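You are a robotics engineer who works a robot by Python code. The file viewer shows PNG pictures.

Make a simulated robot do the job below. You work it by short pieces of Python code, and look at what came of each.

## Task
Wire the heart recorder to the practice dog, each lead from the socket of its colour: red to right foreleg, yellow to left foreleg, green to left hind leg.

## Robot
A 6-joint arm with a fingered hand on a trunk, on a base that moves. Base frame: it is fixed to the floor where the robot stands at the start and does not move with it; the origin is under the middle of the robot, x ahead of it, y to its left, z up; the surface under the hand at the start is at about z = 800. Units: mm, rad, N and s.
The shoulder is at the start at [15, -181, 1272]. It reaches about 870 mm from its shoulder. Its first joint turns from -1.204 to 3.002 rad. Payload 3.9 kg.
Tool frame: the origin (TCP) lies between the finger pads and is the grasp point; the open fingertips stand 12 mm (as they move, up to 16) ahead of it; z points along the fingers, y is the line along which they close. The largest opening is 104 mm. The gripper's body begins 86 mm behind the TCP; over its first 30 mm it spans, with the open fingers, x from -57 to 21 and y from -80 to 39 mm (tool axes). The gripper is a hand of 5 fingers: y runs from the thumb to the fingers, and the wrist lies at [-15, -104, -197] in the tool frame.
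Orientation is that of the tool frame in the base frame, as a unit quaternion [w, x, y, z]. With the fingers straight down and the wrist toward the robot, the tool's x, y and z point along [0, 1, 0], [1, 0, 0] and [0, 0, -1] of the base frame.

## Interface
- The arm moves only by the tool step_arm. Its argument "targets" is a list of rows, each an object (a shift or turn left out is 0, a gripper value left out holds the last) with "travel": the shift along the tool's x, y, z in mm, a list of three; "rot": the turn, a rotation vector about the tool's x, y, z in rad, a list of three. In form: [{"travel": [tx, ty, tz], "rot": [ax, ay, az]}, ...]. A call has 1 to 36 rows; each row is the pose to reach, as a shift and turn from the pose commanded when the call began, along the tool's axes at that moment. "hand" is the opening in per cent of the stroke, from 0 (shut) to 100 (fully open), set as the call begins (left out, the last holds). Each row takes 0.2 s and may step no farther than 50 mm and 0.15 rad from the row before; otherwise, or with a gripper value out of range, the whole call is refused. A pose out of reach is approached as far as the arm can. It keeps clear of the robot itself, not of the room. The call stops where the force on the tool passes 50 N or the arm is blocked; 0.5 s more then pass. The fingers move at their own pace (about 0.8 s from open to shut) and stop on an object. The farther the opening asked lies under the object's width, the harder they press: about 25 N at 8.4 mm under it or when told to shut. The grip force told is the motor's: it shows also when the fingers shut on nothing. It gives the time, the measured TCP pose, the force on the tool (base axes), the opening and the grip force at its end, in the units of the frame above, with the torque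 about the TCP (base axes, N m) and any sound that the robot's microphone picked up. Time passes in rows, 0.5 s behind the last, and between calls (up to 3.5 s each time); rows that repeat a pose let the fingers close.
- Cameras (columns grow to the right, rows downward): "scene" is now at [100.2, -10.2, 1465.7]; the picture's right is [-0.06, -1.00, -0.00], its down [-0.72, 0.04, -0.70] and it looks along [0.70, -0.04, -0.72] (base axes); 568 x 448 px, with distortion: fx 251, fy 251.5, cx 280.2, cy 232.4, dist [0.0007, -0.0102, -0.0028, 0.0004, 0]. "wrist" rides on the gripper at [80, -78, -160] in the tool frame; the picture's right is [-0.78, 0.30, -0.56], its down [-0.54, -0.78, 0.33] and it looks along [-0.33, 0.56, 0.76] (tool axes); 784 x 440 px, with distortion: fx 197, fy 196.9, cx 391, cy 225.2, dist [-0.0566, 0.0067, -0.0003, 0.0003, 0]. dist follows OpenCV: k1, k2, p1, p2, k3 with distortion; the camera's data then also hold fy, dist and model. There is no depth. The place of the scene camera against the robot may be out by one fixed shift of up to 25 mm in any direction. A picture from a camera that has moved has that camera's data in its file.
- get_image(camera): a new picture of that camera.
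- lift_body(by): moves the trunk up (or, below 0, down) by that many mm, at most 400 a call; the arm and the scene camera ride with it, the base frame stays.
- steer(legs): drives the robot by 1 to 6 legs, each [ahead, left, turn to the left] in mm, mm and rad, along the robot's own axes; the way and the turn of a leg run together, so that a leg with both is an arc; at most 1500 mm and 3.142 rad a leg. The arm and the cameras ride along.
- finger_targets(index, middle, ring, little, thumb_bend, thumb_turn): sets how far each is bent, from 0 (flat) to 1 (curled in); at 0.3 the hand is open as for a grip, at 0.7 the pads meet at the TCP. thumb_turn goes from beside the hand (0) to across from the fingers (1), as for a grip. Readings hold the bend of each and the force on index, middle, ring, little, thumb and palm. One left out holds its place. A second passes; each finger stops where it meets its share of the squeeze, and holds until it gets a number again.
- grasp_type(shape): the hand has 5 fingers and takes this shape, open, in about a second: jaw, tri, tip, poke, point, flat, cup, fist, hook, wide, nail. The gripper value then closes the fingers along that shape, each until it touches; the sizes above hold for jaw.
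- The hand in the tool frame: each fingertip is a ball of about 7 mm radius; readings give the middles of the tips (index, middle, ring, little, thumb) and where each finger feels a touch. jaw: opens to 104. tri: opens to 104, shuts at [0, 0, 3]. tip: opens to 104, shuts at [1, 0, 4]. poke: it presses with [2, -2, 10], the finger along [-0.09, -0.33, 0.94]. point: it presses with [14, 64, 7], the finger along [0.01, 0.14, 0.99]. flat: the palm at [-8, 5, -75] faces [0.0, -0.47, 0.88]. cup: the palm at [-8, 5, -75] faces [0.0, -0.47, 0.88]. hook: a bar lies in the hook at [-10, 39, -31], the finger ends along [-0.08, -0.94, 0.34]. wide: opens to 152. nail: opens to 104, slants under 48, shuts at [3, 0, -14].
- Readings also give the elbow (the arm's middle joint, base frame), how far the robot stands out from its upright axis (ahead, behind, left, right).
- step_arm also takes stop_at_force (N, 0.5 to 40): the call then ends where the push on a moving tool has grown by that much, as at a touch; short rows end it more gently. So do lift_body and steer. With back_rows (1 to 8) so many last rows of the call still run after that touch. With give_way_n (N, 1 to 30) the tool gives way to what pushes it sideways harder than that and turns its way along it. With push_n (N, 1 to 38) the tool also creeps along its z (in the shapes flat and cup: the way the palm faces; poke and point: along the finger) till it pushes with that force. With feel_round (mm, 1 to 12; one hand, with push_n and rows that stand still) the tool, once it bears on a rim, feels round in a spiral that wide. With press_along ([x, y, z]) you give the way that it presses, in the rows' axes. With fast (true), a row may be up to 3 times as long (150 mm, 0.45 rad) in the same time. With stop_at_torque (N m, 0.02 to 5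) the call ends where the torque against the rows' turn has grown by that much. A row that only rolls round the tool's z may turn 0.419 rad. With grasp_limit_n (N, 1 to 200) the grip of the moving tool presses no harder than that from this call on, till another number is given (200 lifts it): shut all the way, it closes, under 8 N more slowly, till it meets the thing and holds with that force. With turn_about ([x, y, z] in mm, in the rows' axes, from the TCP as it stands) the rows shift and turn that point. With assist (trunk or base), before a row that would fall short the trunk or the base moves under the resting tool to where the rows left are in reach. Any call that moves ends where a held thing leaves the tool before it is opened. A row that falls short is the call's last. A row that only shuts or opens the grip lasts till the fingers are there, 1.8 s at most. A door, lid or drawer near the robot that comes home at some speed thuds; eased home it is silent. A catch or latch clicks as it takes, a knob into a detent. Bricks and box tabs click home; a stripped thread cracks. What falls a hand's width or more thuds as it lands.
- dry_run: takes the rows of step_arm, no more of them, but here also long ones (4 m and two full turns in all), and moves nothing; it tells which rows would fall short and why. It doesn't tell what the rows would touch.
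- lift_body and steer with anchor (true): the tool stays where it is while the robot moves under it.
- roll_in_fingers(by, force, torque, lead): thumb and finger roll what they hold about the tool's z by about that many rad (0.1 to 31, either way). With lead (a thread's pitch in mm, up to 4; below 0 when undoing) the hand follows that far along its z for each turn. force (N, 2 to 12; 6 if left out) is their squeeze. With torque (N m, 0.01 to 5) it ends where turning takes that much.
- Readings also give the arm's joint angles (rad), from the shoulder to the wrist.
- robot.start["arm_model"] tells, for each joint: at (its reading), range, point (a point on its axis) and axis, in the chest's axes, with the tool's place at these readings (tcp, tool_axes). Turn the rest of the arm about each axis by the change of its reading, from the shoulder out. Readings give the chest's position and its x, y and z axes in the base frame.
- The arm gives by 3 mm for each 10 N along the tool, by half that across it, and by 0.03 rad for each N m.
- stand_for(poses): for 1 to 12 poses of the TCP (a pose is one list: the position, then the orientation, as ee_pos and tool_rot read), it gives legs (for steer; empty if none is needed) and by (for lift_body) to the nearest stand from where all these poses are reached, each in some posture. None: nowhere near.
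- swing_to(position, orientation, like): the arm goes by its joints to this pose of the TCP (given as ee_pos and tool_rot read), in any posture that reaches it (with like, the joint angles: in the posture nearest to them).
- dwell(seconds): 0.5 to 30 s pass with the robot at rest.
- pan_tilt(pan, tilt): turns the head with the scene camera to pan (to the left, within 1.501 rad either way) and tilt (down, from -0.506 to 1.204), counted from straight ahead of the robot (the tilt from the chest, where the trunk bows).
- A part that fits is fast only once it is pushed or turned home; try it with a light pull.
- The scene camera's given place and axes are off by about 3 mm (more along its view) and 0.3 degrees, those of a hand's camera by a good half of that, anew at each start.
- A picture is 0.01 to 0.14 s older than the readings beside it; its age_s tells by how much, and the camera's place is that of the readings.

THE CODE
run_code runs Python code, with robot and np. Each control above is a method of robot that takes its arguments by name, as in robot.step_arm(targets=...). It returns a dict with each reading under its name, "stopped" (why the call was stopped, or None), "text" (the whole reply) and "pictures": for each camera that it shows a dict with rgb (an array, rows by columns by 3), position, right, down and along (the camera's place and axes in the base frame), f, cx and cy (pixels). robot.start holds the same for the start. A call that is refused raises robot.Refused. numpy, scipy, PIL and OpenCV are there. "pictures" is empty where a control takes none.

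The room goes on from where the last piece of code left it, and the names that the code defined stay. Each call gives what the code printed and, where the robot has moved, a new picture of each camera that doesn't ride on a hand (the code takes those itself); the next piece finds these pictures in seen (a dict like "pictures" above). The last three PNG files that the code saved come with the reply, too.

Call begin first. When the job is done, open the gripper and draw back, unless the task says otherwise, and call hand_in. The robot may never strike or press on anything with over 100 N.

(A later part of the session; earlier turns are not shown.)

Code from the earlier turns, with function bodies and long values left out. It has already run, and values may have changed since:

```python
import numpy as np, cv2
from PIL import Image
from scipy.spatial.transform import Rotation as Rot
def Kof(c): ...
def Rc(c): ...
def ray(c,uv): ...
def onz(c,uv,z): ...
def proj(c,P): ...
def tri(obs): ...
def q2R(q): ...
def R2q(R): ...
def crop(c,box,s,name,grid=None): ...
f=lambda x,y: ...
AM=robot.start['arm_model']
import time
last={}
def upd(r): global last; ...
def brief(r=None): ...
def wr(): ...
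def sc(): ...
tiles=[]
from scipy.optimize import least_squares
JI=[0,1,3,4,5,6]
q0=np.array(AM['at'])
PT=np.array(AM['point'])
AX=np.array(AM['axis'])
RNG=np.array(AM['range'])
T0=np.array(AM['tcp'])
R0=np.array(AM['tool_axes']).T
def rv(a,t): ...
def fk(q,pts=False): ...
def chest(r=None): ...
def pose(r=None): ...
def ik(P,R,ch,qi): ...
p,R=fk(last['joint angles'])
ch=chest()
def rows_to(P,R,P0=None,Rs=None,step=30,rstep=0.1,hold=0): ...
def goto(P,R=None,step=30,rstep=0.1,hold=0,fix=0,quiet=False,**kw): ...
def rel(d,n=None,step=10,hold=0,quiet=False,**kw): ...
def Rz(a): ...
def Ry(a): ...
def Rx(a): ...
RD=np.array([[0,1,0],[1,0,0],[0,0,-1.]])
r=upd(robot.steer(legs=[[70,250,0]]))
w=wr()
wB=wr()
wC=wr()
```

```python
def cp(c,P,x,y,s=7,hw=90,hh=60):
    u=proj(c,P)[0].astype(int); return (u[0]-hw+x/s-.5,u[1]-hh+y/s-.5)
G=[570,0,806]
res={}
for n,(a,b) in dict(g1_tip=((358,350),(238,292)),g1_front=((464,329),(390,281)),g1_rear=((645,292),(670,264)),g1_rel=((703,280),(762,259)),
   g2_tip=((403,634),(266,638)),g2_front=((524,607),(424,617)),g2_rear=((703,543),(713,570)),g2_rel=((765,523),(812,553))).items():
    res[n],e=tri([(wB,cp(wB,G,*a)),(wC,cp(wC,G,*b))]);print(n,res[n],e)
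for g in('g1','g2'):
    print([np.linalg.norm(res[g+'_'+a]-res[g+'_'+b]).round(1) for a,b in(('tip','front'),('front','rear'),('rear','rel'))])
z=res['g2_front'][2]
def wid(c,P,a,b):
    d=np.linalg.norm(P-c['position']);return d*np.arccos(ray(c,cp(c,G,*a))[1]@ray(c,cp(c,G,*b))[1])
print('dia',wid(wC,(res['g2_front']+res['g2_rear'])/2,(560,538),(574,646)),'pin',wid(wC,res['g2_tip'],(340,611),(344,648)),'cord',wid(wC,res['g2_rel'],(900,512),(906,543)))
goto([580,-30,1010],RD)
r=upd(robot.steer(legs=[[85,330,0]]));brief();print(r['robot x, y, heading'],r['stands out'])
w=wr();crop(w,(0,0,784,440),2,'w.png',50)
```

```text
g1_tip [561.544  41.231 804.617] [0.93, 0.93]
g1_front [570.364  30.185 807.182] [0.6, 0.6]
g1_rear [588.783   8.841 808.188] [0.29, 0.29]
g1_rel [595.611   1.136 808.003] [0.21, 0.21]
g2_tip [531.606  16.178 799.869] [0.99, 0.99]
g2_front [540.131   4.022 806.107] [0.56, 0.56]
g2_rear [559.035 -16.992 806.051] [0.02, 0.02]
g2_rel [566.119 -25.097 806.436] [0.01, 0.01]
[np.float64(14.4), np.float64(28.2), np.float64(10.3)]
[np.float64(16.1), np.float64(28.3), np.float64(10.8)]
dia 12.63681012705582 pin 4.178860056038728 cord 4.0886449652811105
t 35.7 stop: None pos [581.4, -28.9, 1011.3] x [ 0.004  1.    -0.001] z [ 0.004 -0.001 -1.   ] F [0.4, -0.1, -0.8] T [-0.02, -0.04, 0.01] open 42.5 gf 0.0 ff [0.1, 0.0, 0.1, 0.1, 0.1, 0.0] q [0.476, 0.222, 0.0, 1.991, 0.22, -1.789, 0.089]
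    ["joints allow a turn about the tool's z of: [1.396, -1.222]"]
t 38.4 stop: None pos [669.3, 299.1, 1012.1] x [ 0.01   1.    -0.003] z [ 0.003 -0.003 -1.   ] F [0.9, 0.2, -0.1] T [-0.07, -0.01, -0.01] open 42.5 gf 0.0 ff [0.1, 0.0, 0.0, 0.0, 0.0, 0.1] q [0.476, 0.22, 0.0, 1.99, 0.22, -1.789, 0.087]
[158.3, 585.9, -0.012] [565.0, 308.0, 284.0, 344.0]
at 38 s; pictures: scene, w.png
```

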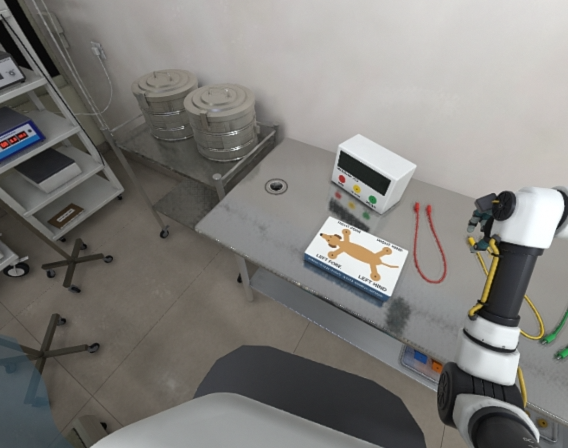

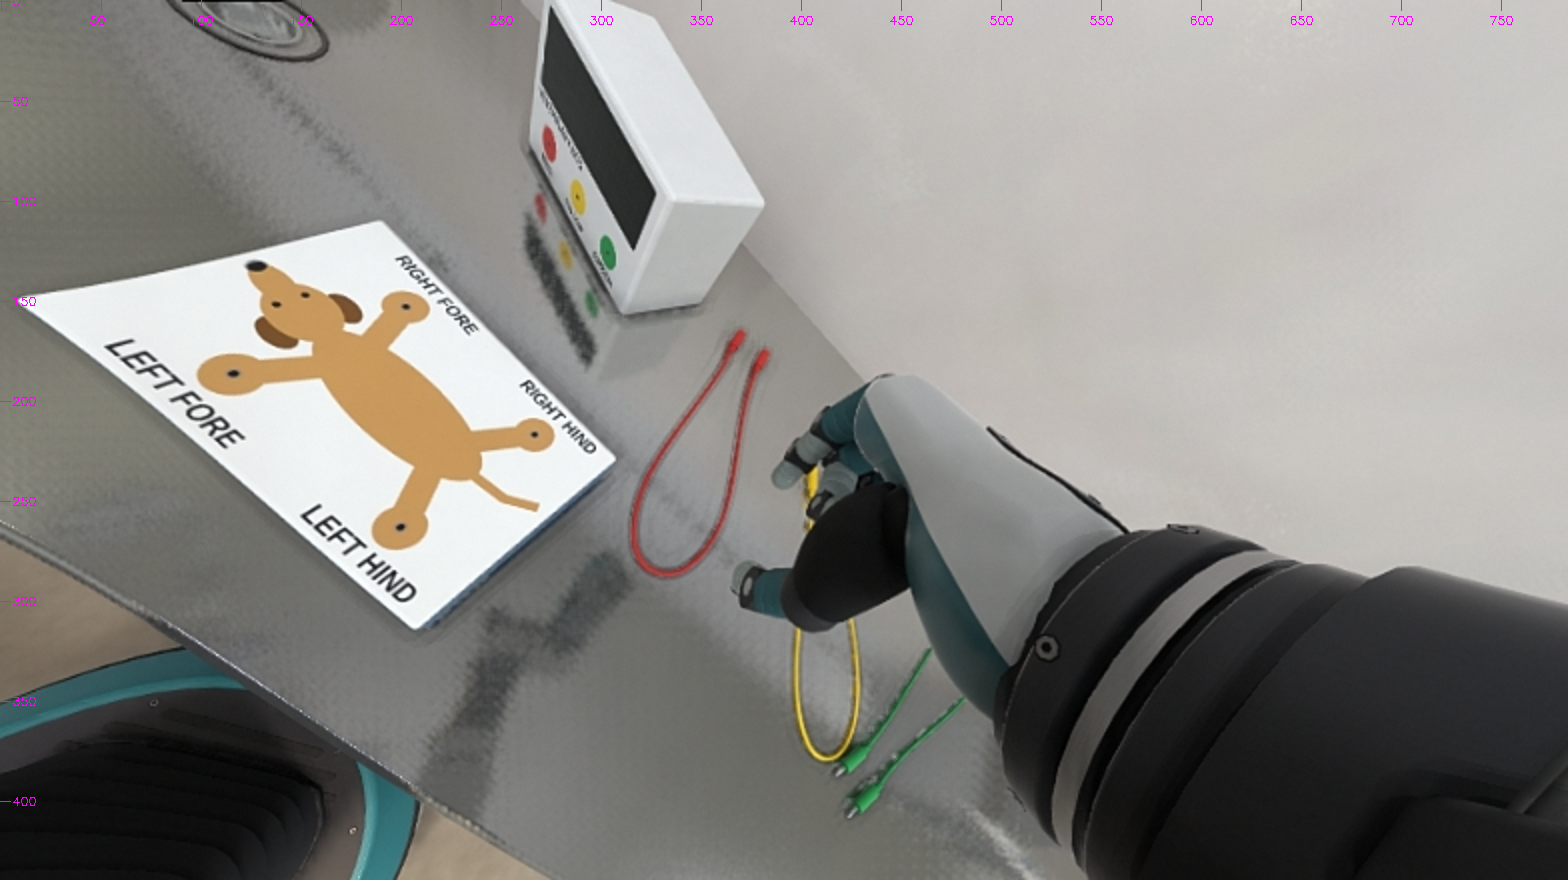

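```python
V=[w]
goto([720,440,900],RD); V.append(wr())
goto([800,540,880],RD); V.append(wr())
goto([830,470,880],RD); V.append(wr())
for i in (1,2,3): crop(V[i],(0,0,560,440),2.5,f'v{i}.png',20)
```

```text
t 40.1 stop: None pos [710.6, 416.5, 917.1] x [0.001 1.    0.003] z [-0.003  0.003 -1.   ] F [-0.2, 0.3, 0.6] T [0.02, 0.02, 0.02] open 42.5 gf 0.1 ff [0.0, 0.0, 0.1, 0.0, 0.0, 0.0] q [0.438, -0.202, 0.0, 1.689, -0.194, -1.463, -0.033]
    ["out of reach, approached as far as the arm can: row 6 (row 6: the arm would meet the robot's body; short by 5.0 mm and 0.0 rad)", "joints allow a turn about the tool's z of: [0.0, -1.745]"]
t 40.4 stop: None pos [710.0, 419.2, 916.9] x [0.    1.    0.003] z [-0.003  0.003 -1.   ] F [-0.8, 0.8, 0.7] T [-0.03, -0.02, -0.02] open 42.5 gf 0.1 ff [0.0, 0.0, 0.0, 0.0, 0.0, 0.0] q [0.438, -0.206, 0.0, 1.689, -0.195, -1.461, -0.033]
    ["out of reach, approached as far as the arm can: row 1 (row 1: the arm would meet the robot's body; short by 25.0 mm and 0.0 rad)", "joints allow a turn about the tool's z of: [0.0, -1.745]"]
t 41.9 stop: None pos [830.4, 467.2, 883.3] x [0.001 1.    0.003] z [-0.003  0.003 -1.   ] F [0.8, 0.1, 0.2] T [-0.02, 0.0, 0.0] open 42.5 gf 0.0 ff [0.0, 0.0, 0.0, 0.1, 0.0, 0.0] q [0.782, -0.22, 0.0, 0.96, -0.239, -1.094, 0.129]
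    ["joints allow a turn about the tool's z of: [0.873, -0.873]"]
at 42 s; pictures: scene, v1.png, v2.png, v3.png
```

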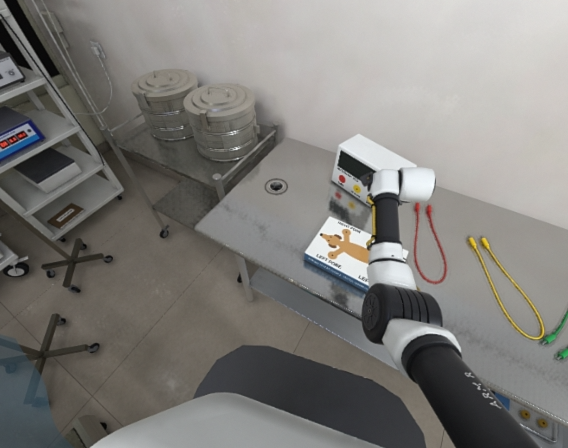

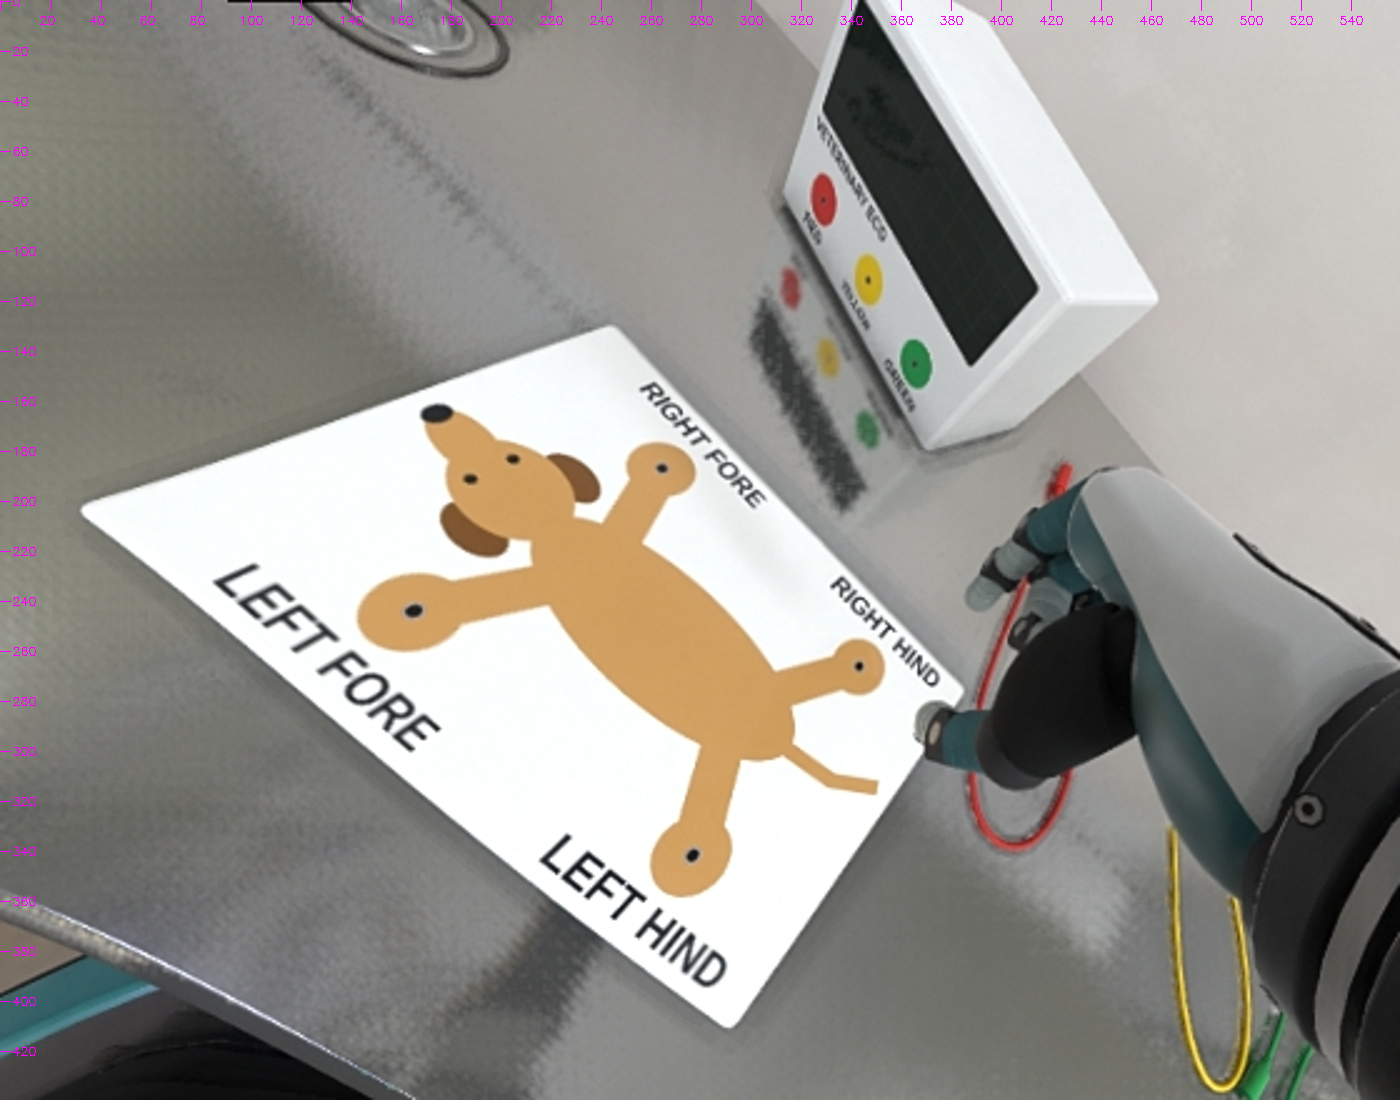

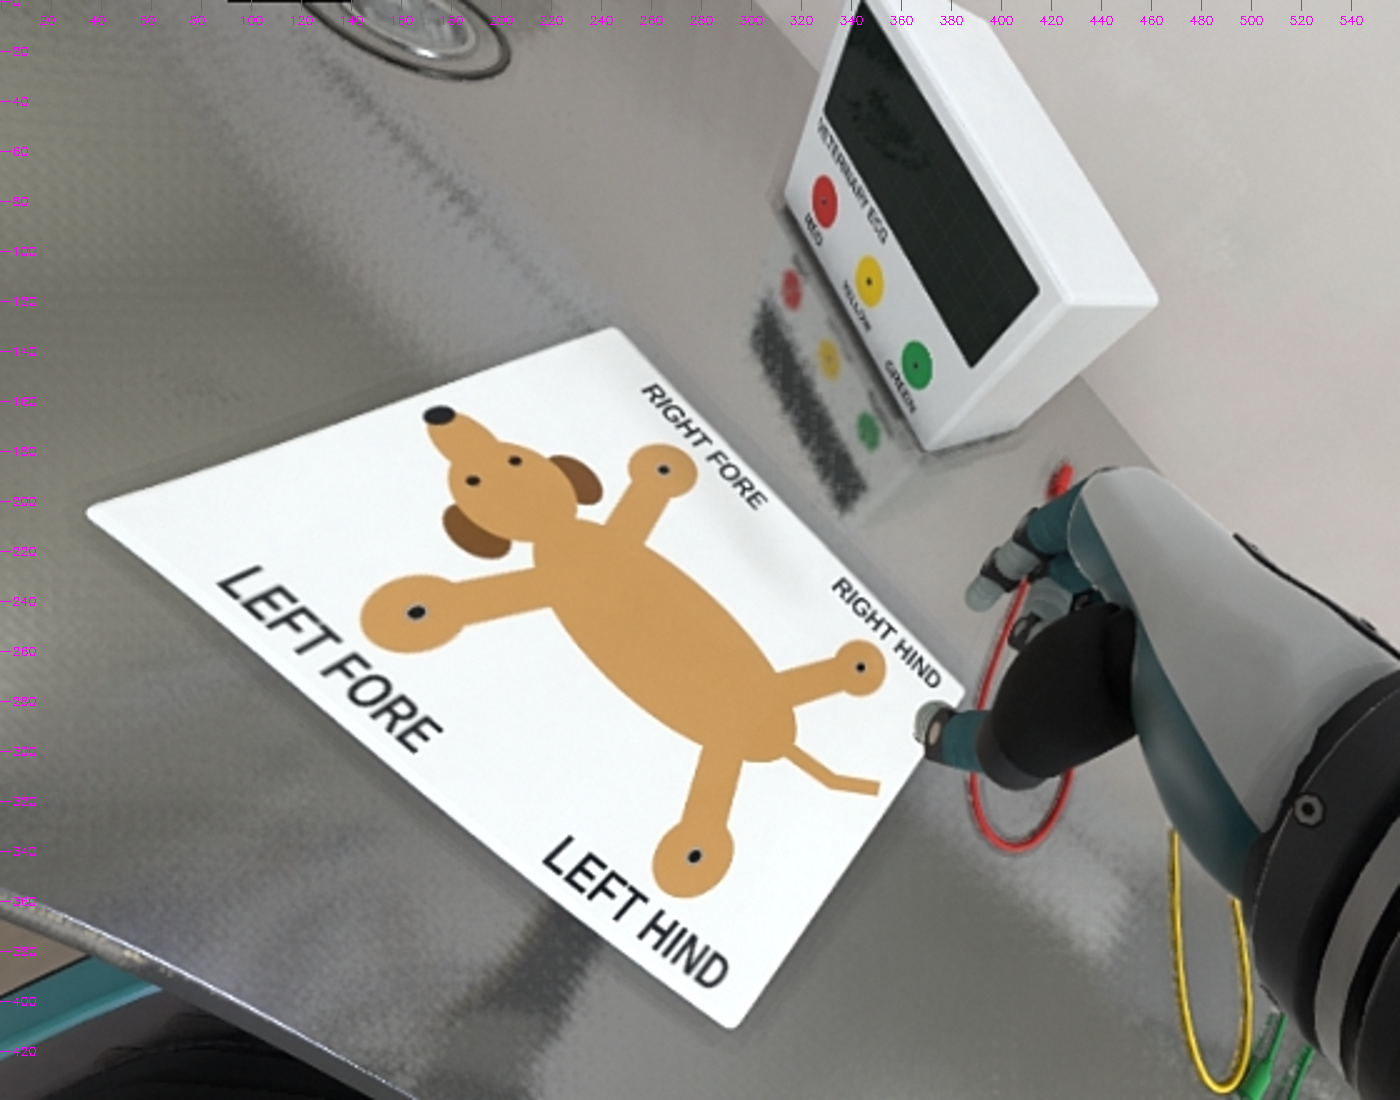

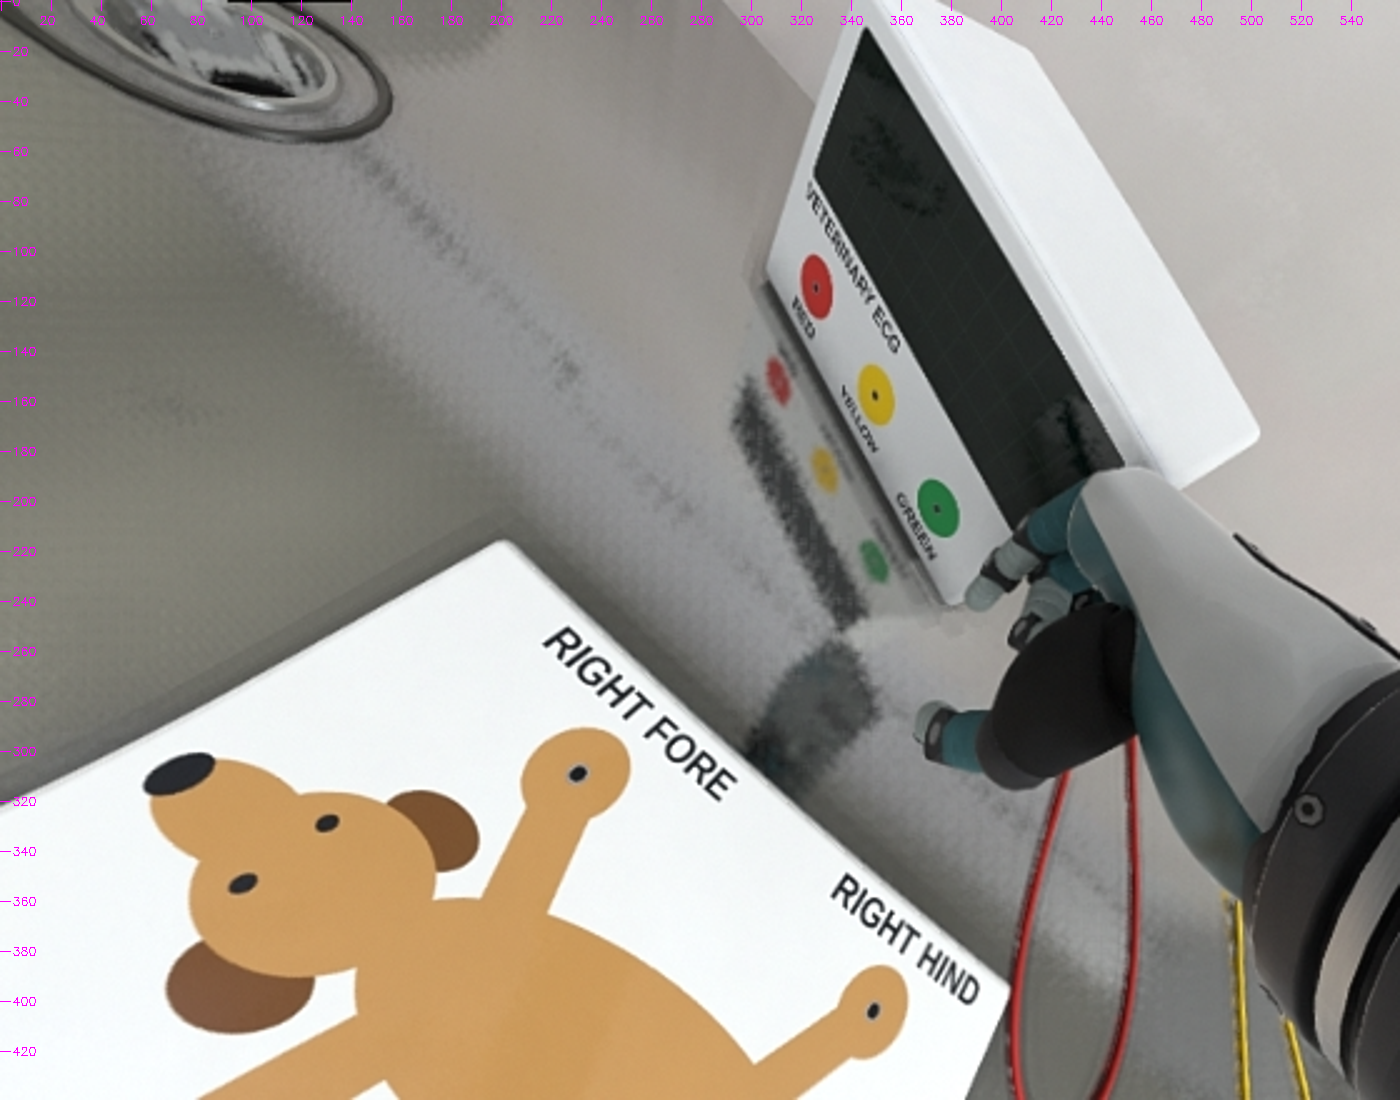

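```python
def darkc(c,uv,r=3):
    g=c['rgb'].astype(float).max(2); u,v=int(round(uv[0])),int(round(uv[1]))
    p=g[v-r:v+r+1,u-r:u+r+1]; 
    j,i=np.unravel_index(p.argmin(),p.shape); u,v=u-r+i,v-r+j
    p=g[v-r:v+r+1,u-r:u+r+1]
    bg=np.median(np.r_[p[0],p[-1],p[:,0],p[:,-1]]); wgt=np.clip(bg-p-0.25*(bg-p.min()),0,None)
    yy,xx=np.mgrid[-r:r+1,-r:r+1]
    return (u+(wgt*xx).sum()/wgt.sum(),v+(wgt*yy).sum()/wgt.sum())
a=lambda x,y:(x/2-.5,y/2-.5); b=lambda x,y:(x/2.5-.5,y/2.5-.5)
O=dict(RF=[(0,a(406,307)),(1,b(662,468)),(3,b(578,774))],RH=[(0,a(535,435)),(1,b(859,666)),(3,b(873,1011))],LF=[(0,a(234,373)),(1,b(414,610))],LH=[(0,a(400,527)),(1,b(692,855))],
 red=[(0,a(549,143)),(1,b(823,199)),(3,b(816,288))],yellow=[(0,a(577,197)),(1,b(868,280)),(3,b(875,395))],green=[(0,a(607,252)),(1,b(915,364)),(3,b(937,509))])
H={}
for n,o in O.items():
    H[n],e=tri([(V[i],darkc(V[i],uv,4 if len(n)==2 else 2)) for i,uv in o]);print(n,H[n],e)
for n,o in dict(dFL=[(0,a(383,220)),(1,b(613,324)),(3,b(505,538))],dFR=[(0,a(617,459)),(1,b(966,690)),(3,b(1011,988))],dNR=[(0,a(417,631)),(1,b(731,1030))],dNL=[(0,a(14,298)),(1,b(79,510))],
  rBR=[(0,a(622,314)),(1,b(926,450)),(3,b(946,605))],rBL=[(0,a(529,146)),(1,b(783,192)),(3,b(765,272))],rTR=[(0,a(667,202)),(1,b(1061,301))],rTRb=[(0,a(764,204)),(1,b(1160,300)),(3,b(1262,435))]).items():
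    H[n],e=tri([(V[i],uv) for i,uv in o]);print(n,H[n],e)
d=H['red']-H['green'];print(np.degrees(np.arctan2(-d[0],d[1])),np.linalg.norm(d))
d=H['rBL']-H['rBR'];print(np.degrees(np.arctan2(-d[0],d[1])),np.linalg.norm(d))
```

```text
RF [745.666 559.855 843.001] [0.49, 0.74, 0.48]
RH [710.079 435.582 842.512] [0.63, 0.71, 0.13]
LF [649.508 586.718 844.65 ] [0.61, 0.61]
LH [614.081 462.84  843.494] [0.51, 0.51]
red [983.724 607.461 845.691] [0.31, 0.51, 0.81]
yellow [950.641 550.909 842.429] [1.02, 0.86, 0.44]
green [912.628 492.863 841.592] [0.97, 0.89, 0.42]
dFL [798.586 621.499 840.836] [1.1, 1.05, 0.38]
dFR [727.811 374.384 839.792] [0.62, 0.56, 0.34]
dNR [566.295 419.84  839.18 ] [0.63, 0.63]
dNL [636.527 659.283 851.072] [0.21, 0.21]
rBR [888.308 452.079 804.486] [0.97, 0.33, 0.97]
rBL [1015.134  646.361  804.993] [2.26, 2.33, 0.25]
rTR [888.511 453.628 953.868] [0.3, 0.3]
rTRb [973.013 394.111 960.069] [0.37, 0.45, 0.1]
-31.815168586646767 134.92211121551514
-33.136302335998316 232.01372255771528
at 42 s; pictures: none, as the robot has not moved
```

```python
def short(r): return 'out of reach' in r['text']
def goto(P,R=None,step=30,rstep=0.1,hold=0,fix=0,quiet=False,**kw):
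    if R is None: R=pose()[1]
    P=np.array(P,float)
    while True:
        rows=rows_to(P,R,step=step,rstep=rstep,hold=hold)
        more=len(rows)>36
        r=upd(robot.step_arm(targets=rows[:28] if more else rows,**kw))
        if r['stopped'] or short(r): brief(); raise RuntimeError('stopped/short')
        if not more: break
    for i in range(fix):
        p,Rm=pose()
        if np.linalg.norm(p-P)<0.5 and Rot.from_matrix(Rm.T@R).magnitude()<0.005: break
        r=upd(robot.step_arm(targets=rows_to(P,R,hold=2)))
    if not quiet: brief()
    return r
goto([760,380,1000],RD)
Z=np.array([0,0,1.])
def hv(a): return np.array([np.cos(np.radians(a)),np.sin(np.radians(a)),0])
def Rpick(head,al):
    u=hv(head);a=np.radians(al);z=np.sin(a)*u-np.cos(a)*Z;x=np.cos(a)*u+np.sin(a)*Z
    return np.array([x,np.cross(z,x),z]).T
def Rdog(hh,al):
    h=hv(hh);a=np.radians(al);x=-np.cos(a)*Z+np.sin(a)*h;z=-np.sin(a)*Z-np.cos(a)*h
    return np.array([x,np.cross(z,x),z]).T
CH0=np.array(robot.start['chest axes']).T
def chest_at(x,y,th,z=1271): return np.array([x,y,0])+Rz(th)@np.array([-22.8,-3.7,z]),Rz(th)@CH0
seeds=[[.5,.3,0,1.5,.3,-1.4,0],[.5,.3,0,1.2,-.8,-1.2,2],[.5,.3,0,1.2,1.2,-1.2,1.5],[.5,.5,0,1.2,.3,-1.2,-2],[.5,.3,0,1.2,2.5,1.2,0],[.5,.3,0,1.2,-2.5,1.2,0]]
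def iks(P,R,ch,ns=4):
    out=[]
    for s in seeds[:ns]:
        q,e=ik(np.array(P,float),R,ch,s)
        if e<2e-3 and not any(np.abs(q-o).max()<0.05 for o in out): out.append(q)
    return out
u=hv(-32.5)
tasks=dict(recR=(H['red']-30*u,Rpick(-32.5,35)),recG=(H['green']-30*u,Rpick(-32.5,35)),pickR=([945,300,810],Rpick(-5,35)),RF=(H['RF']+25*Z,Rdog(160,35)),LF=(H['LF']+25*Z,Rdog(160,35)),LH=(H['LH']+25*Z,Rdog(170,35)))
t0=time.time()
for st in [(158,586,0,1271),(270,750,-14,1271),(290,850,-30,1271),(290,850,-30,1171),(330,950,-45,1271),(230,600,-14,1271)]:
    print(st,'n.p',round(.97*st[0]-.245*st[1]))
    ch=chest_at(*st)
    for n,(P,R) in tasks.items():
        print('   ',n,[(q[JI].round(2).tolist(),(ch[0]+ch[1]@fk(q,True)[2][2]).round().tolist()) for q in iks(P,R,ch)])
print(time.time()-t0)
```

```text
t 43.4 stop: None pos [761.5, 381.0, 997.6] x [-0.003  1.    -0.006] z [ 0.006 -0.006 -1.   ] F [-1.0, -0.2, -0.1] T [-0.02, -0.01, 0.01] open 42.5 gf 0.0 ff [0.0, 0.0, 0.1, 0.1, 0.1, 0.1] q [0.688, -0.086, 0.0, 1.571, -0.086, -1.588, -0.014]
    ["joints allow a turn about the tool's z of: [2.094, -1.745]"]
(158, 586, 0, 1271) n.p 10
    recR []
    recG []
    pickR []
    RF [([0.21, -0.15, 1.49, -2.74, 0.7, 1.35], [266.0, 453.0, 956.0])]
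    LF [([-0.1, -0.3, 1.81, -2.81, 0.74, 1.25], [166.0, 503.0, 954.0])]
    LH [([-0.16, -0.16, 2.14, 0.5, -1.07, -1.88], [144.0, 458.0, 945.0]), ([-0.15, 0.25, 1.86, -2.24, 0.76, 1.21], [149.0, 324.0, 950.0])]
(270, 750, -14, 1271) n.p 78
    recR []
    recG []
    pickR []
    RF [([0.01, -0.29, 1.95, 0.44, -1.11, -1.97], [290.0, 656.0, 954.0]), ([0.02, 0.06, 1.7, -2.31, 0.86, 1.09], [266.0, 542.0, 941.0])]
    LF [([-0.28, 0.08, 1.99, -2.31, 0.84, 1.1], [168.0, 562.0, 947.0])]
    LH [([-0.33, 0.5, 2.21, 1.1, -0.86, -1.86], [133.0, 434.0, 988.0]), ([-0.3, 0.6, 1.81, -1.59, 0.74, 0.78], [141.0, 401.0, 1003.0])]
(290, 850, -30, 1271) n.p 73
    recR []
    recG []
    pickR []
    RF [([0.19, -0.23, 1.77, 0.64, -1.25, -2.12], [322.0, 709.0, 959.0])]
    LF [([-0.1, -0.22, 2.11, 0.67, -1.34, -2.12], [242.0, 751.0, 947.0])]
    LH [([0.04, 0.42, 1.9, 1.32, -1.22, -2.14], [176.0, 551.0, 969.0])]
(290, 850, -30, 1171) n.p 73
    recR []
    recG []
    pickR []
    RF [([0.28, -0.3, 1.97, 0.53, -1.5, -1.95], [357.0, 715.0, 874.0])]
    LF [([0.02, -0.32, 2.32, 0.55, -1.63, -1.96], [292.0, 760.0, 857.0])]
    LH [([0.1, 0.56, 2.12, 1.37, -1.25, -1.85], [171.0, 508.0, 894.0])]
(330, 950, -45, 1271) n.p 87
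    recR []
    recG []
    pickR []
    RF [([0.39, -0.2, 1.5, 0.79, -1.37, -2.28], [361.0, 753.0, 980.0])]
    LF [([0.12, -0.1, 1.89, 0.89, -1.47, -2.21], [281.0, 788.0, 947.0])]
    LH [([0.42, 0.27, 1.45, 1.32, -1.54, -2.41], [258.0, 642.0, 989.0])]
(230, 600, -14, 1271) n.p 76
    recR []
    recG []
    pickR []
    RF []
    LF []
    LH [([-0.25, -0.39, 2.21, 0.53, -1.3, -2.2], [182.0, 555.0, 968.0]), ([-0.23, 0.05, 1.93, -2.21, 0.96, 0.93], [145.0, 417.0, 944.0])]
7.432053804397583
at 43 s; pictures: scene
```

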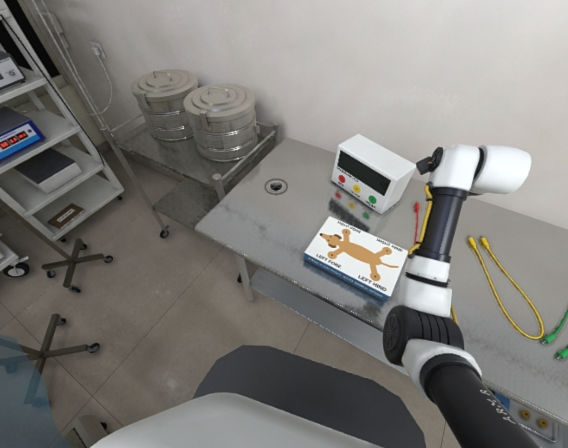

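```python
CHT=[]
def rec_ch():
    x,y,th=last['robot x, y, heading'];c=chest()
    CHT.append((last['trunk travel left (down, up)'],Rz(-np.degrees(th))@(c[0]-[x,y,0]),(Rz(-np.degrees(th))@c[1])[:,0]))
    print(CHT[-1],last['elbow'],last['stands out'],last['ee_pos'])
goto([760,330,1020],RD,quiet=True)
rec_ch()
for i in range(3):
    r=upd(robot.lift_body(by=-70,anchor=True));brief();rec_ch()
w=wr();crop(w,(0,0,784,440),2,'w.png',50)
```

```text
([-375.0, 82.0], array([ -23.585,   -1.383, 1272.3  ]), array([ 1.   ,  0.001, -0.021])) [408.3, 382.9, 1038.0] [656.0, 308.0, 284.0, 314.0] [759.2, 328.6, 1020.3]
t 46.1 stop: None pos [758.7, 328.3, 1021.1] x [0.001 1.    0.001] z [ 0.001  0.001 -1.   ] F [-0.2, -0.1, -1.1] T [0.01, 0.02, 0.01] open 42.5 gf 0.0 ff [0.0, 0.1, 0.0, 0.1, 0.0, 0.0] q [0.888, 0.068, 0.0, 1.662, 0.077, -1.84, 0.0]
([-305.0, 152.0], array([ -12.382,   -1.549, 1201.3  ]), array([ 0.998,  0.001, -0.064])) [446.1, 380.4, 996.0] [656.0, 308.0, 284.0, 315.0] [758.7, 328.3, 1021.1]
t 47.6 stop: None pos [757.3, 327.4, 1019.8] x [0.003 1.    0.001] z [ 0.001  0.001 -1.   ] F [-0.3, -0.2, 0.1] T [-0.01, -0.03, 0.01] open 42.5 gf 0.0 ff [0.0, 0.0, 0.0, 0.1, 0.1, 0.1] q [1.07, 0.072, 0.0, 1.707, 0.082, -2.005, 0.005]
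    ['out of reach, approached as far as the arm can: row 1']
([-244.0, 214.0], array([   4.009,   -0.752, 1138.3  ]), array([ 0.992,  0.001, -0.123])) [483.6, 380.3, 966.4] [655.0, 308.0, 284.0, 315.0] [757.3, 327.4, 1019.8]
t 48.5 stop: None pos [761.6, 327.9, 1020.4] x [0.003 1.    0.   ] z [ 0.  0. -1.] F [0.7, 1.0, -0.4] T [-0.01, 0.01, 0.01] open 42.5 gf 0.0 ff [0.0, 0.0, 0.0, 0.0, 0.0, 0.0] q [1.087, 0.072, 0.0, 1.702, 0.08, -2.014, 0.003]
    ['out of reach, approached as far as the arm can: row 1']
([-238.0, 220.0], array([   5.918,   -1.429, 1132.8  ]), array([ 0.992,  0.001, -0.128])) [487.5, 380.3, 963.9] [657.0, 308.0, 284.0, 315.0] [761.6, 327.9, 1020.4]
at 49 s; pictures: scene, w.png
```

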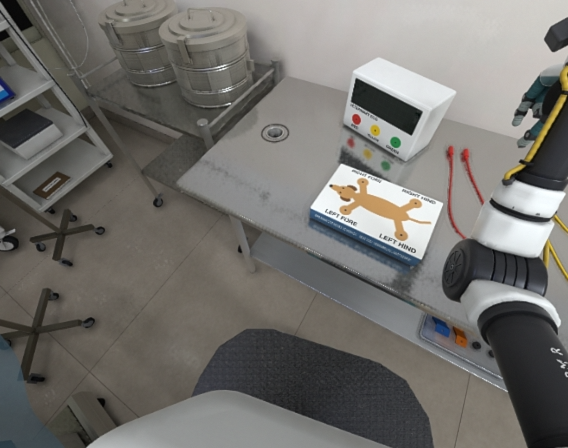

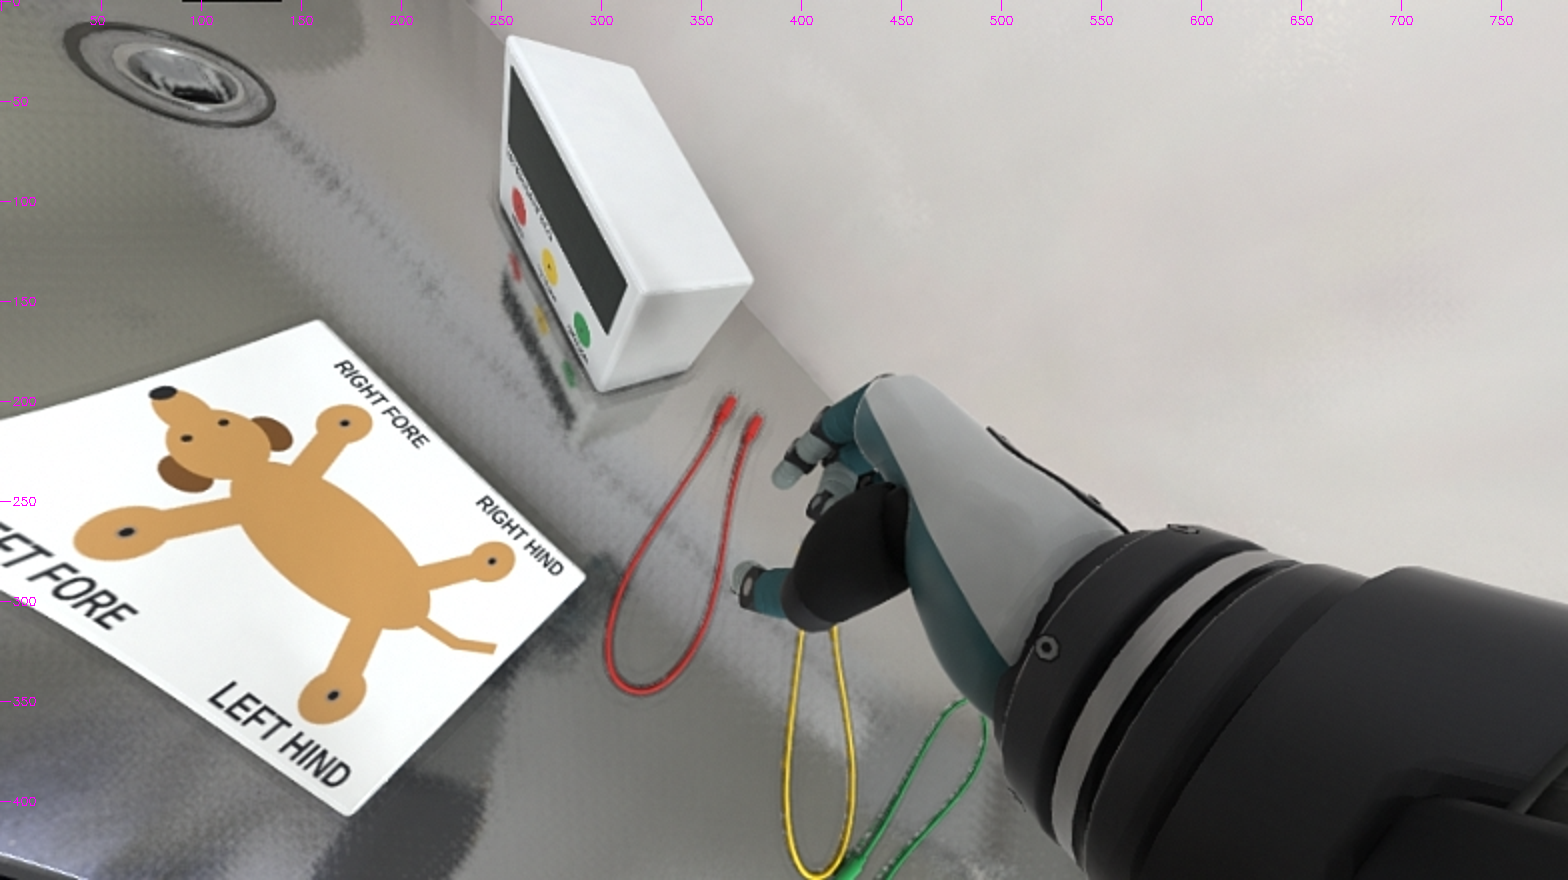

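```python
crop(seen['scene'],(295,160,455,280),8,'a.png')
def chest_at(x,y,th,z=1271):
    zz=[1060,1133,1201,1272,1354];dx=np.interp(z,zz,[27,5.9,-12.4,-23.6,-28]);pit=np.interp(z,zz,[.2,.128,.064,.021,0])
    return np.array([x,y,0])+Rz(th)@np.array([dx,-1.5,z]),Rz(th)@Ry(np.degrees(pit))
NN=np.array([.97,-.245,0]);TT=np.array([.245,.97,0])
def stand(n,t): return (n*NN+t*TT)[:2]
def Rpick2(head,al):
    u=hv(head);a=np.radians(al);z=np.sin(a)*u-np.cos(a)*Z;x=-(np.cos(a)*u+np.sin(a)*Z)
    return np.array([x,np.cross(z,x),z]).T
t0=time.time()
for nm,Rf in(('i',lambda h:Rpick(h,35)),('ii',lambda h:Rpick2(h,45))):
  for st in [(110,900,-14,1130),(110,1050,-14,1130),(110,1050,10,1130),(110,1050,-35,1130),(110,900,10,1130),(110,700,10,1130),(110,1050,-14,1060)]:
    ch=chest_at(*stand(*st[:2]),*st[2:]);print(nm,st)
    for n,P in (('R',H['red']-30*u),('G',H['green']-30*u)):
        print('   ',n,[(q[JI].round(2).tolist(),(ch[0]+ch[1]@fk(q,True)[2][2]).round().tolist()) for q in iks(P,Rf(-32.5),ch,5)])
print(time.time()-t0)
```

```text
i (110, 900, -14, 1130)
    R []
    G [([0.76, -0.37, 1.2, -1.14, -1.61, 2.1], [556.0, 727.0, 895.0]), ([0.73, -0.24, 1.6, 2.09, 1.75, -1.39], [545.0, 688.0, 877.0])]
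i (110, 1050, -14, 1130)
    R [([0.89, -0.29, 1.01, -1.05, -1.58, 2.16], [620.0, 839.0, 918.0]), ([0.86, -0.15, 1.4, 2.19, 1.73, -1.31], [609.0, 797.0, 902.0])]
    G [([0.74, -0.05, 1.32, -0.84, -1.58, 1.96], [576.0, 769.0, 874.0]), ([0.72, 0.19, 1.62, 2.52, 1.77, -1.39], [549.0, 695.0, 874.0])]
i (110, 1050, 10, 1130)
    R [([0.65, 0.22, 1.46, -0.7, -1.88, 2.16], [635.0, 782.0, 861.0])]
    G [([0.33, 0.64, 1.73, -0.24, -1.93, 2.3], [554.0, 642.0, 873.0]), ([-0.72, 2.15, 1.97, 1.01, -1.3, -2.73], [640.0, 577.0, 1224.0])]
i (110, 1050, -35, 1130)
    R []
    G [([0.88, -0.3, 1.29, 2.22, 1.49, -1.45], [549.0, 764.0, 916.0])]
i (110, 900, 10, 1130)
    R [([0.81, -0.11, 1.19, -0.99, -1.87, 2.28], [624.0, 752.0, 891.0])]
    G [([0.56, 0.15, 1.6, -0.79, -1.94, 2.13], [572.0, 657.0, 842.0])]
i (110, 700, 10, 1130)
    R [([1.27, -0.26, 0.6, 2.16, 1.92, -0.65], [637.0, 620.0, 1020.0])]
    G [([0.8, -0.28, 1.16, -1.13, -1.9, 2.36], [554.0, 612.0, 895.0])]
i (110, 1050, -14, 1060)
    R [([1.0, -0.32, 1.19, -1.09, -1.71, 1.98], [647.0, 843.0, 855.0]), ([0.96, -0.18, 1.59, 2.12, 1.86, -1.5], [637.0, 799.0, 839.0])]
    G [([0.87, -0.05, 1.48, -0.86, -1.74, 1.79], [610.0, 762.0, 814.0]), ([0.85, 0.22, 1.78, 2.51, 1.95, -1.53], [580.0, 678.0, 816.0])]
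ii (110, 900, -14, 1130)
    R [([0.66, -0.34, 1.63, 0.09, -1.28, -1.47], [533.0, 723.0, 873.0]), ([0.67, -0.01, 1.51, -2.71, 1.18, 1.64], [518.0, 615.0, 858.0])]
    G [([0.54, 0.05, 1.87, 0.46, -1.38, -1.39], [477.0, 606.0, 835.0]), ([0.55, 0.37, 1.62, -2.33, 1.16, 1.65], [447.0, 507.0, 858.0])]
ii (110, 1050, -14, 1130)
    R [([0.65, 0.11, 1.69, 0.52, -1.32, -1.42], [540.0, 725.0, 857.0]), ([0.67, 0.37, 1.42, -2.3, 1.13, 1.55], [514.0, 646.0, 878.0])]
    G [([0.52, 0.56, 1.74, 0.95, -1.19, -1.39], [451.0, 604.0, 878.0]), ([0.55, 0.69, 1.35, -1.89, 1.04, 1.38], [441.0, 570.0, 907.0])]
ii (110, 1050, 10, 1130)
    R [([-0.15, 1.25, 1.97, 0.66, -0.54, -0.41], [494.0, 513.0, 1019.0]), ([-0.5, 1.62, 1.81, -0.16, -0.18, 0.71], [531.0, 503.0, 1124.0])]
    G []
ii (110, 1050, -35, 1130)
    R [([0.85, -0.37, 1.31, 0.33, -1.29, -1.71], [552.0, 785.0, 915.0]), ([0.87, -0.13, 1.1, -2.53, 1.16, 1.26], [521.0, 713.0, 904.0])]
    G [([0.85, -0.05, 1.38, 0.64, -1.39, -1.75], [504.0, 695.0, 897.0]), ([0.87, 0.14, 1.07, -2.25, 1.22, 1.14], [471.0, 641.0, 905.0])]
ii (110, 900, 10, 1130)
    R [([0.38, 0.34, 1.99, 0.33, -1.25, -0.95], [528.0, 588.0, 832.0]), ([0.4, 0.73, 1.77, -2.43, 1.02, 2.19], [533.0, 475.0, 898.0])]
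    G []
ii (110, 700, 10, 1130)
    R [([0.64, -0.31, 1.62, -0.23, -1.15, -1.11], [513.0, 612.0, 865.0])]
    G [([0.4, -0.02, 2.03, 0.05, -1.33, -1.09], [467.0, 509.0, 815.0]), ([0.4, 0.48, 1.92, -2.68, 1.18, 2.22], [486.0, 350.0, 853.0])]
ii (110, 1050, -14, 1060)
    R [([0.79, 0.13, 1.85, 0.53, -1.52, -1.31], [574.0, 710.0, 798.0]), ([0.81, 0.43, 1.58, -2.3, 1.29, 1.7], [541.0, 621.0, 824.0])]
    G [([0.62, 0.68, 1.9, 1.02, -1.28, -1.22], [462.0, 568.0, 831.0]), ([0.66, 0.81, 1.5, -1.86, 1.14, 1.56], [450.0, 539.0, 863.0])]
5.206319332122803
at 49 s; pictures: a.png
```

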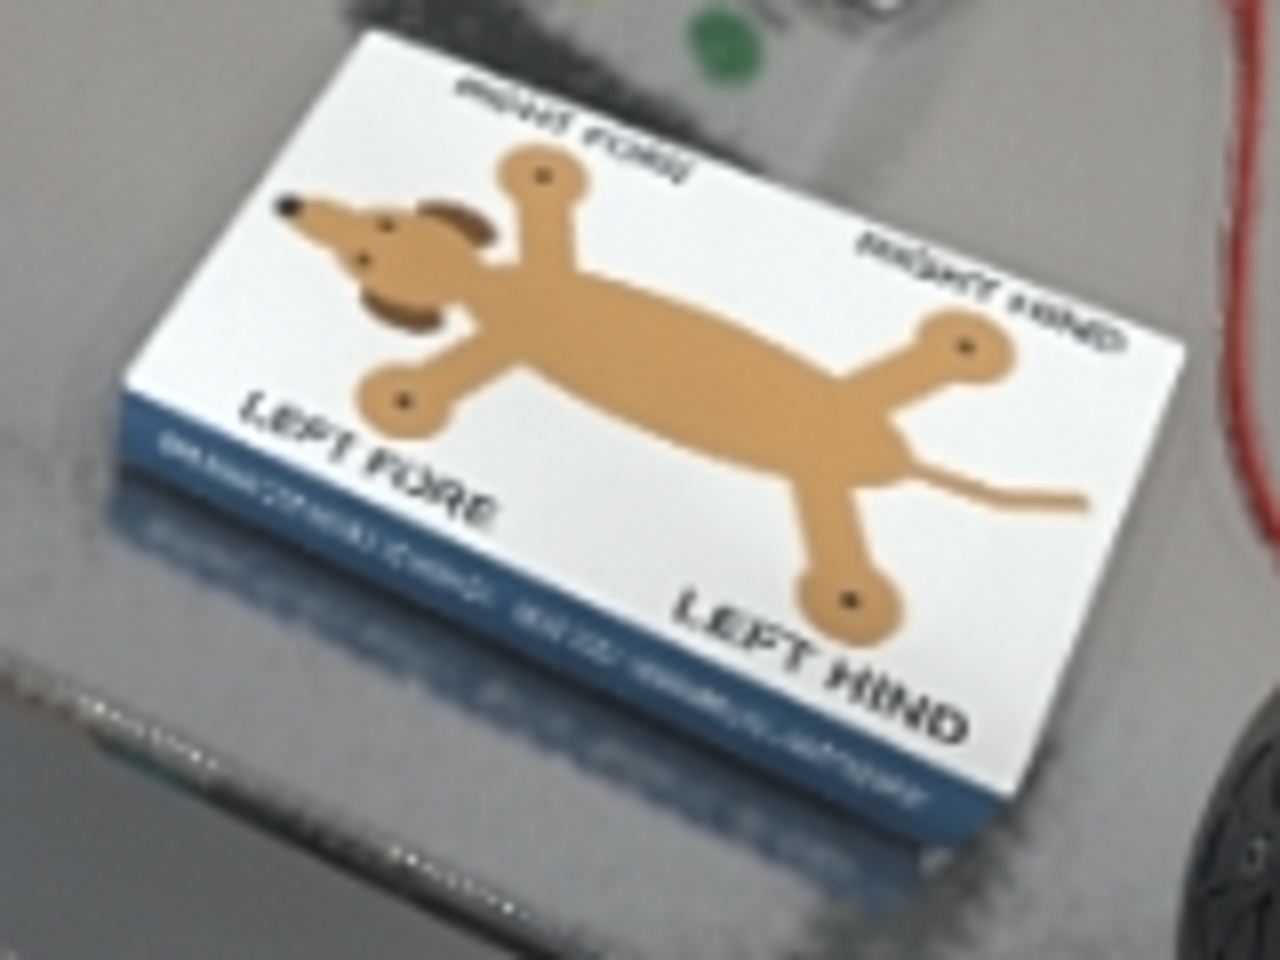

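```python
upd(robot.lift_body(by=100,anchor=True))
goto([700,300,980],RD)
upd(robot.pan_tilt(pan=-0.35,tilt=0.7))
def frames(q):
    R=np.eye(3);t=np.zeros(3);F=[]
    for j in JI:
        Rj=rv(AX[j],q[j]-q0[j]);tj=PT[j]-Rj@PT[j]
        t=R@tj+t;R=R@Rj;F.append((R@PT[j]+t,R@AX[j]))
    return F
def overlay(c,name,box,s):
    q=last['joint angles'];ch=chest();F=[(ch[0]+ch[1]@p,ch[1]@a) for p,a in frames(q)]
    im=np.array(Image.fromarray(c['rgb']).crop(box).resize((int((box[2]-box[0])*s),int((box[3]-box[1])*s)),Image.BICUBIC))
    def pt(P,col,r=3):
        v=(proj(c,P)[0]-box[:2]+.5)*s;cv2.circle(im,(int(v[0]),int(v[1])),r,col,-1)
    for k in(2,4):
        for d in range(-60,141,20): pt(F[k][0]+d*F[k][1],(255,0,0) if d else (0,255,0))
    for d in range(0,141,20): pt(F[4][0]+d*F[5][1],(0,0,255))
    P,R=pose()
    for f_ in last['fingertips']: pt(P+R@f_,(255,255,0))
    pt(P+R@[80,-78,-160],(255,0,255),5)
    Image.fromarray(im).save(name)
c=sc();overlay(c,'a.png',(180,40,480,400),3.5)
```

```text
t 52.0 stop: None pos [698.3, 301.5, 980.1] x [0.001 1.    0.001] z [ 0.001  0.001 -1.   ] F [0.3, 0.3, 0.1] T [-0.01, 0.02, 0.03] open 42.5 gf 0.1 ff [0.0, 0.0, 0.1, 0.0, 0.0, 0.1] q [0.581, 0.192, 0.0, 1.887, 0.201, -1.775, 0.052]
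    ["joints allow a turn about the tool's z of: [1.571, -1.222]"]
at 53 s; pictures: scene, a.png
```

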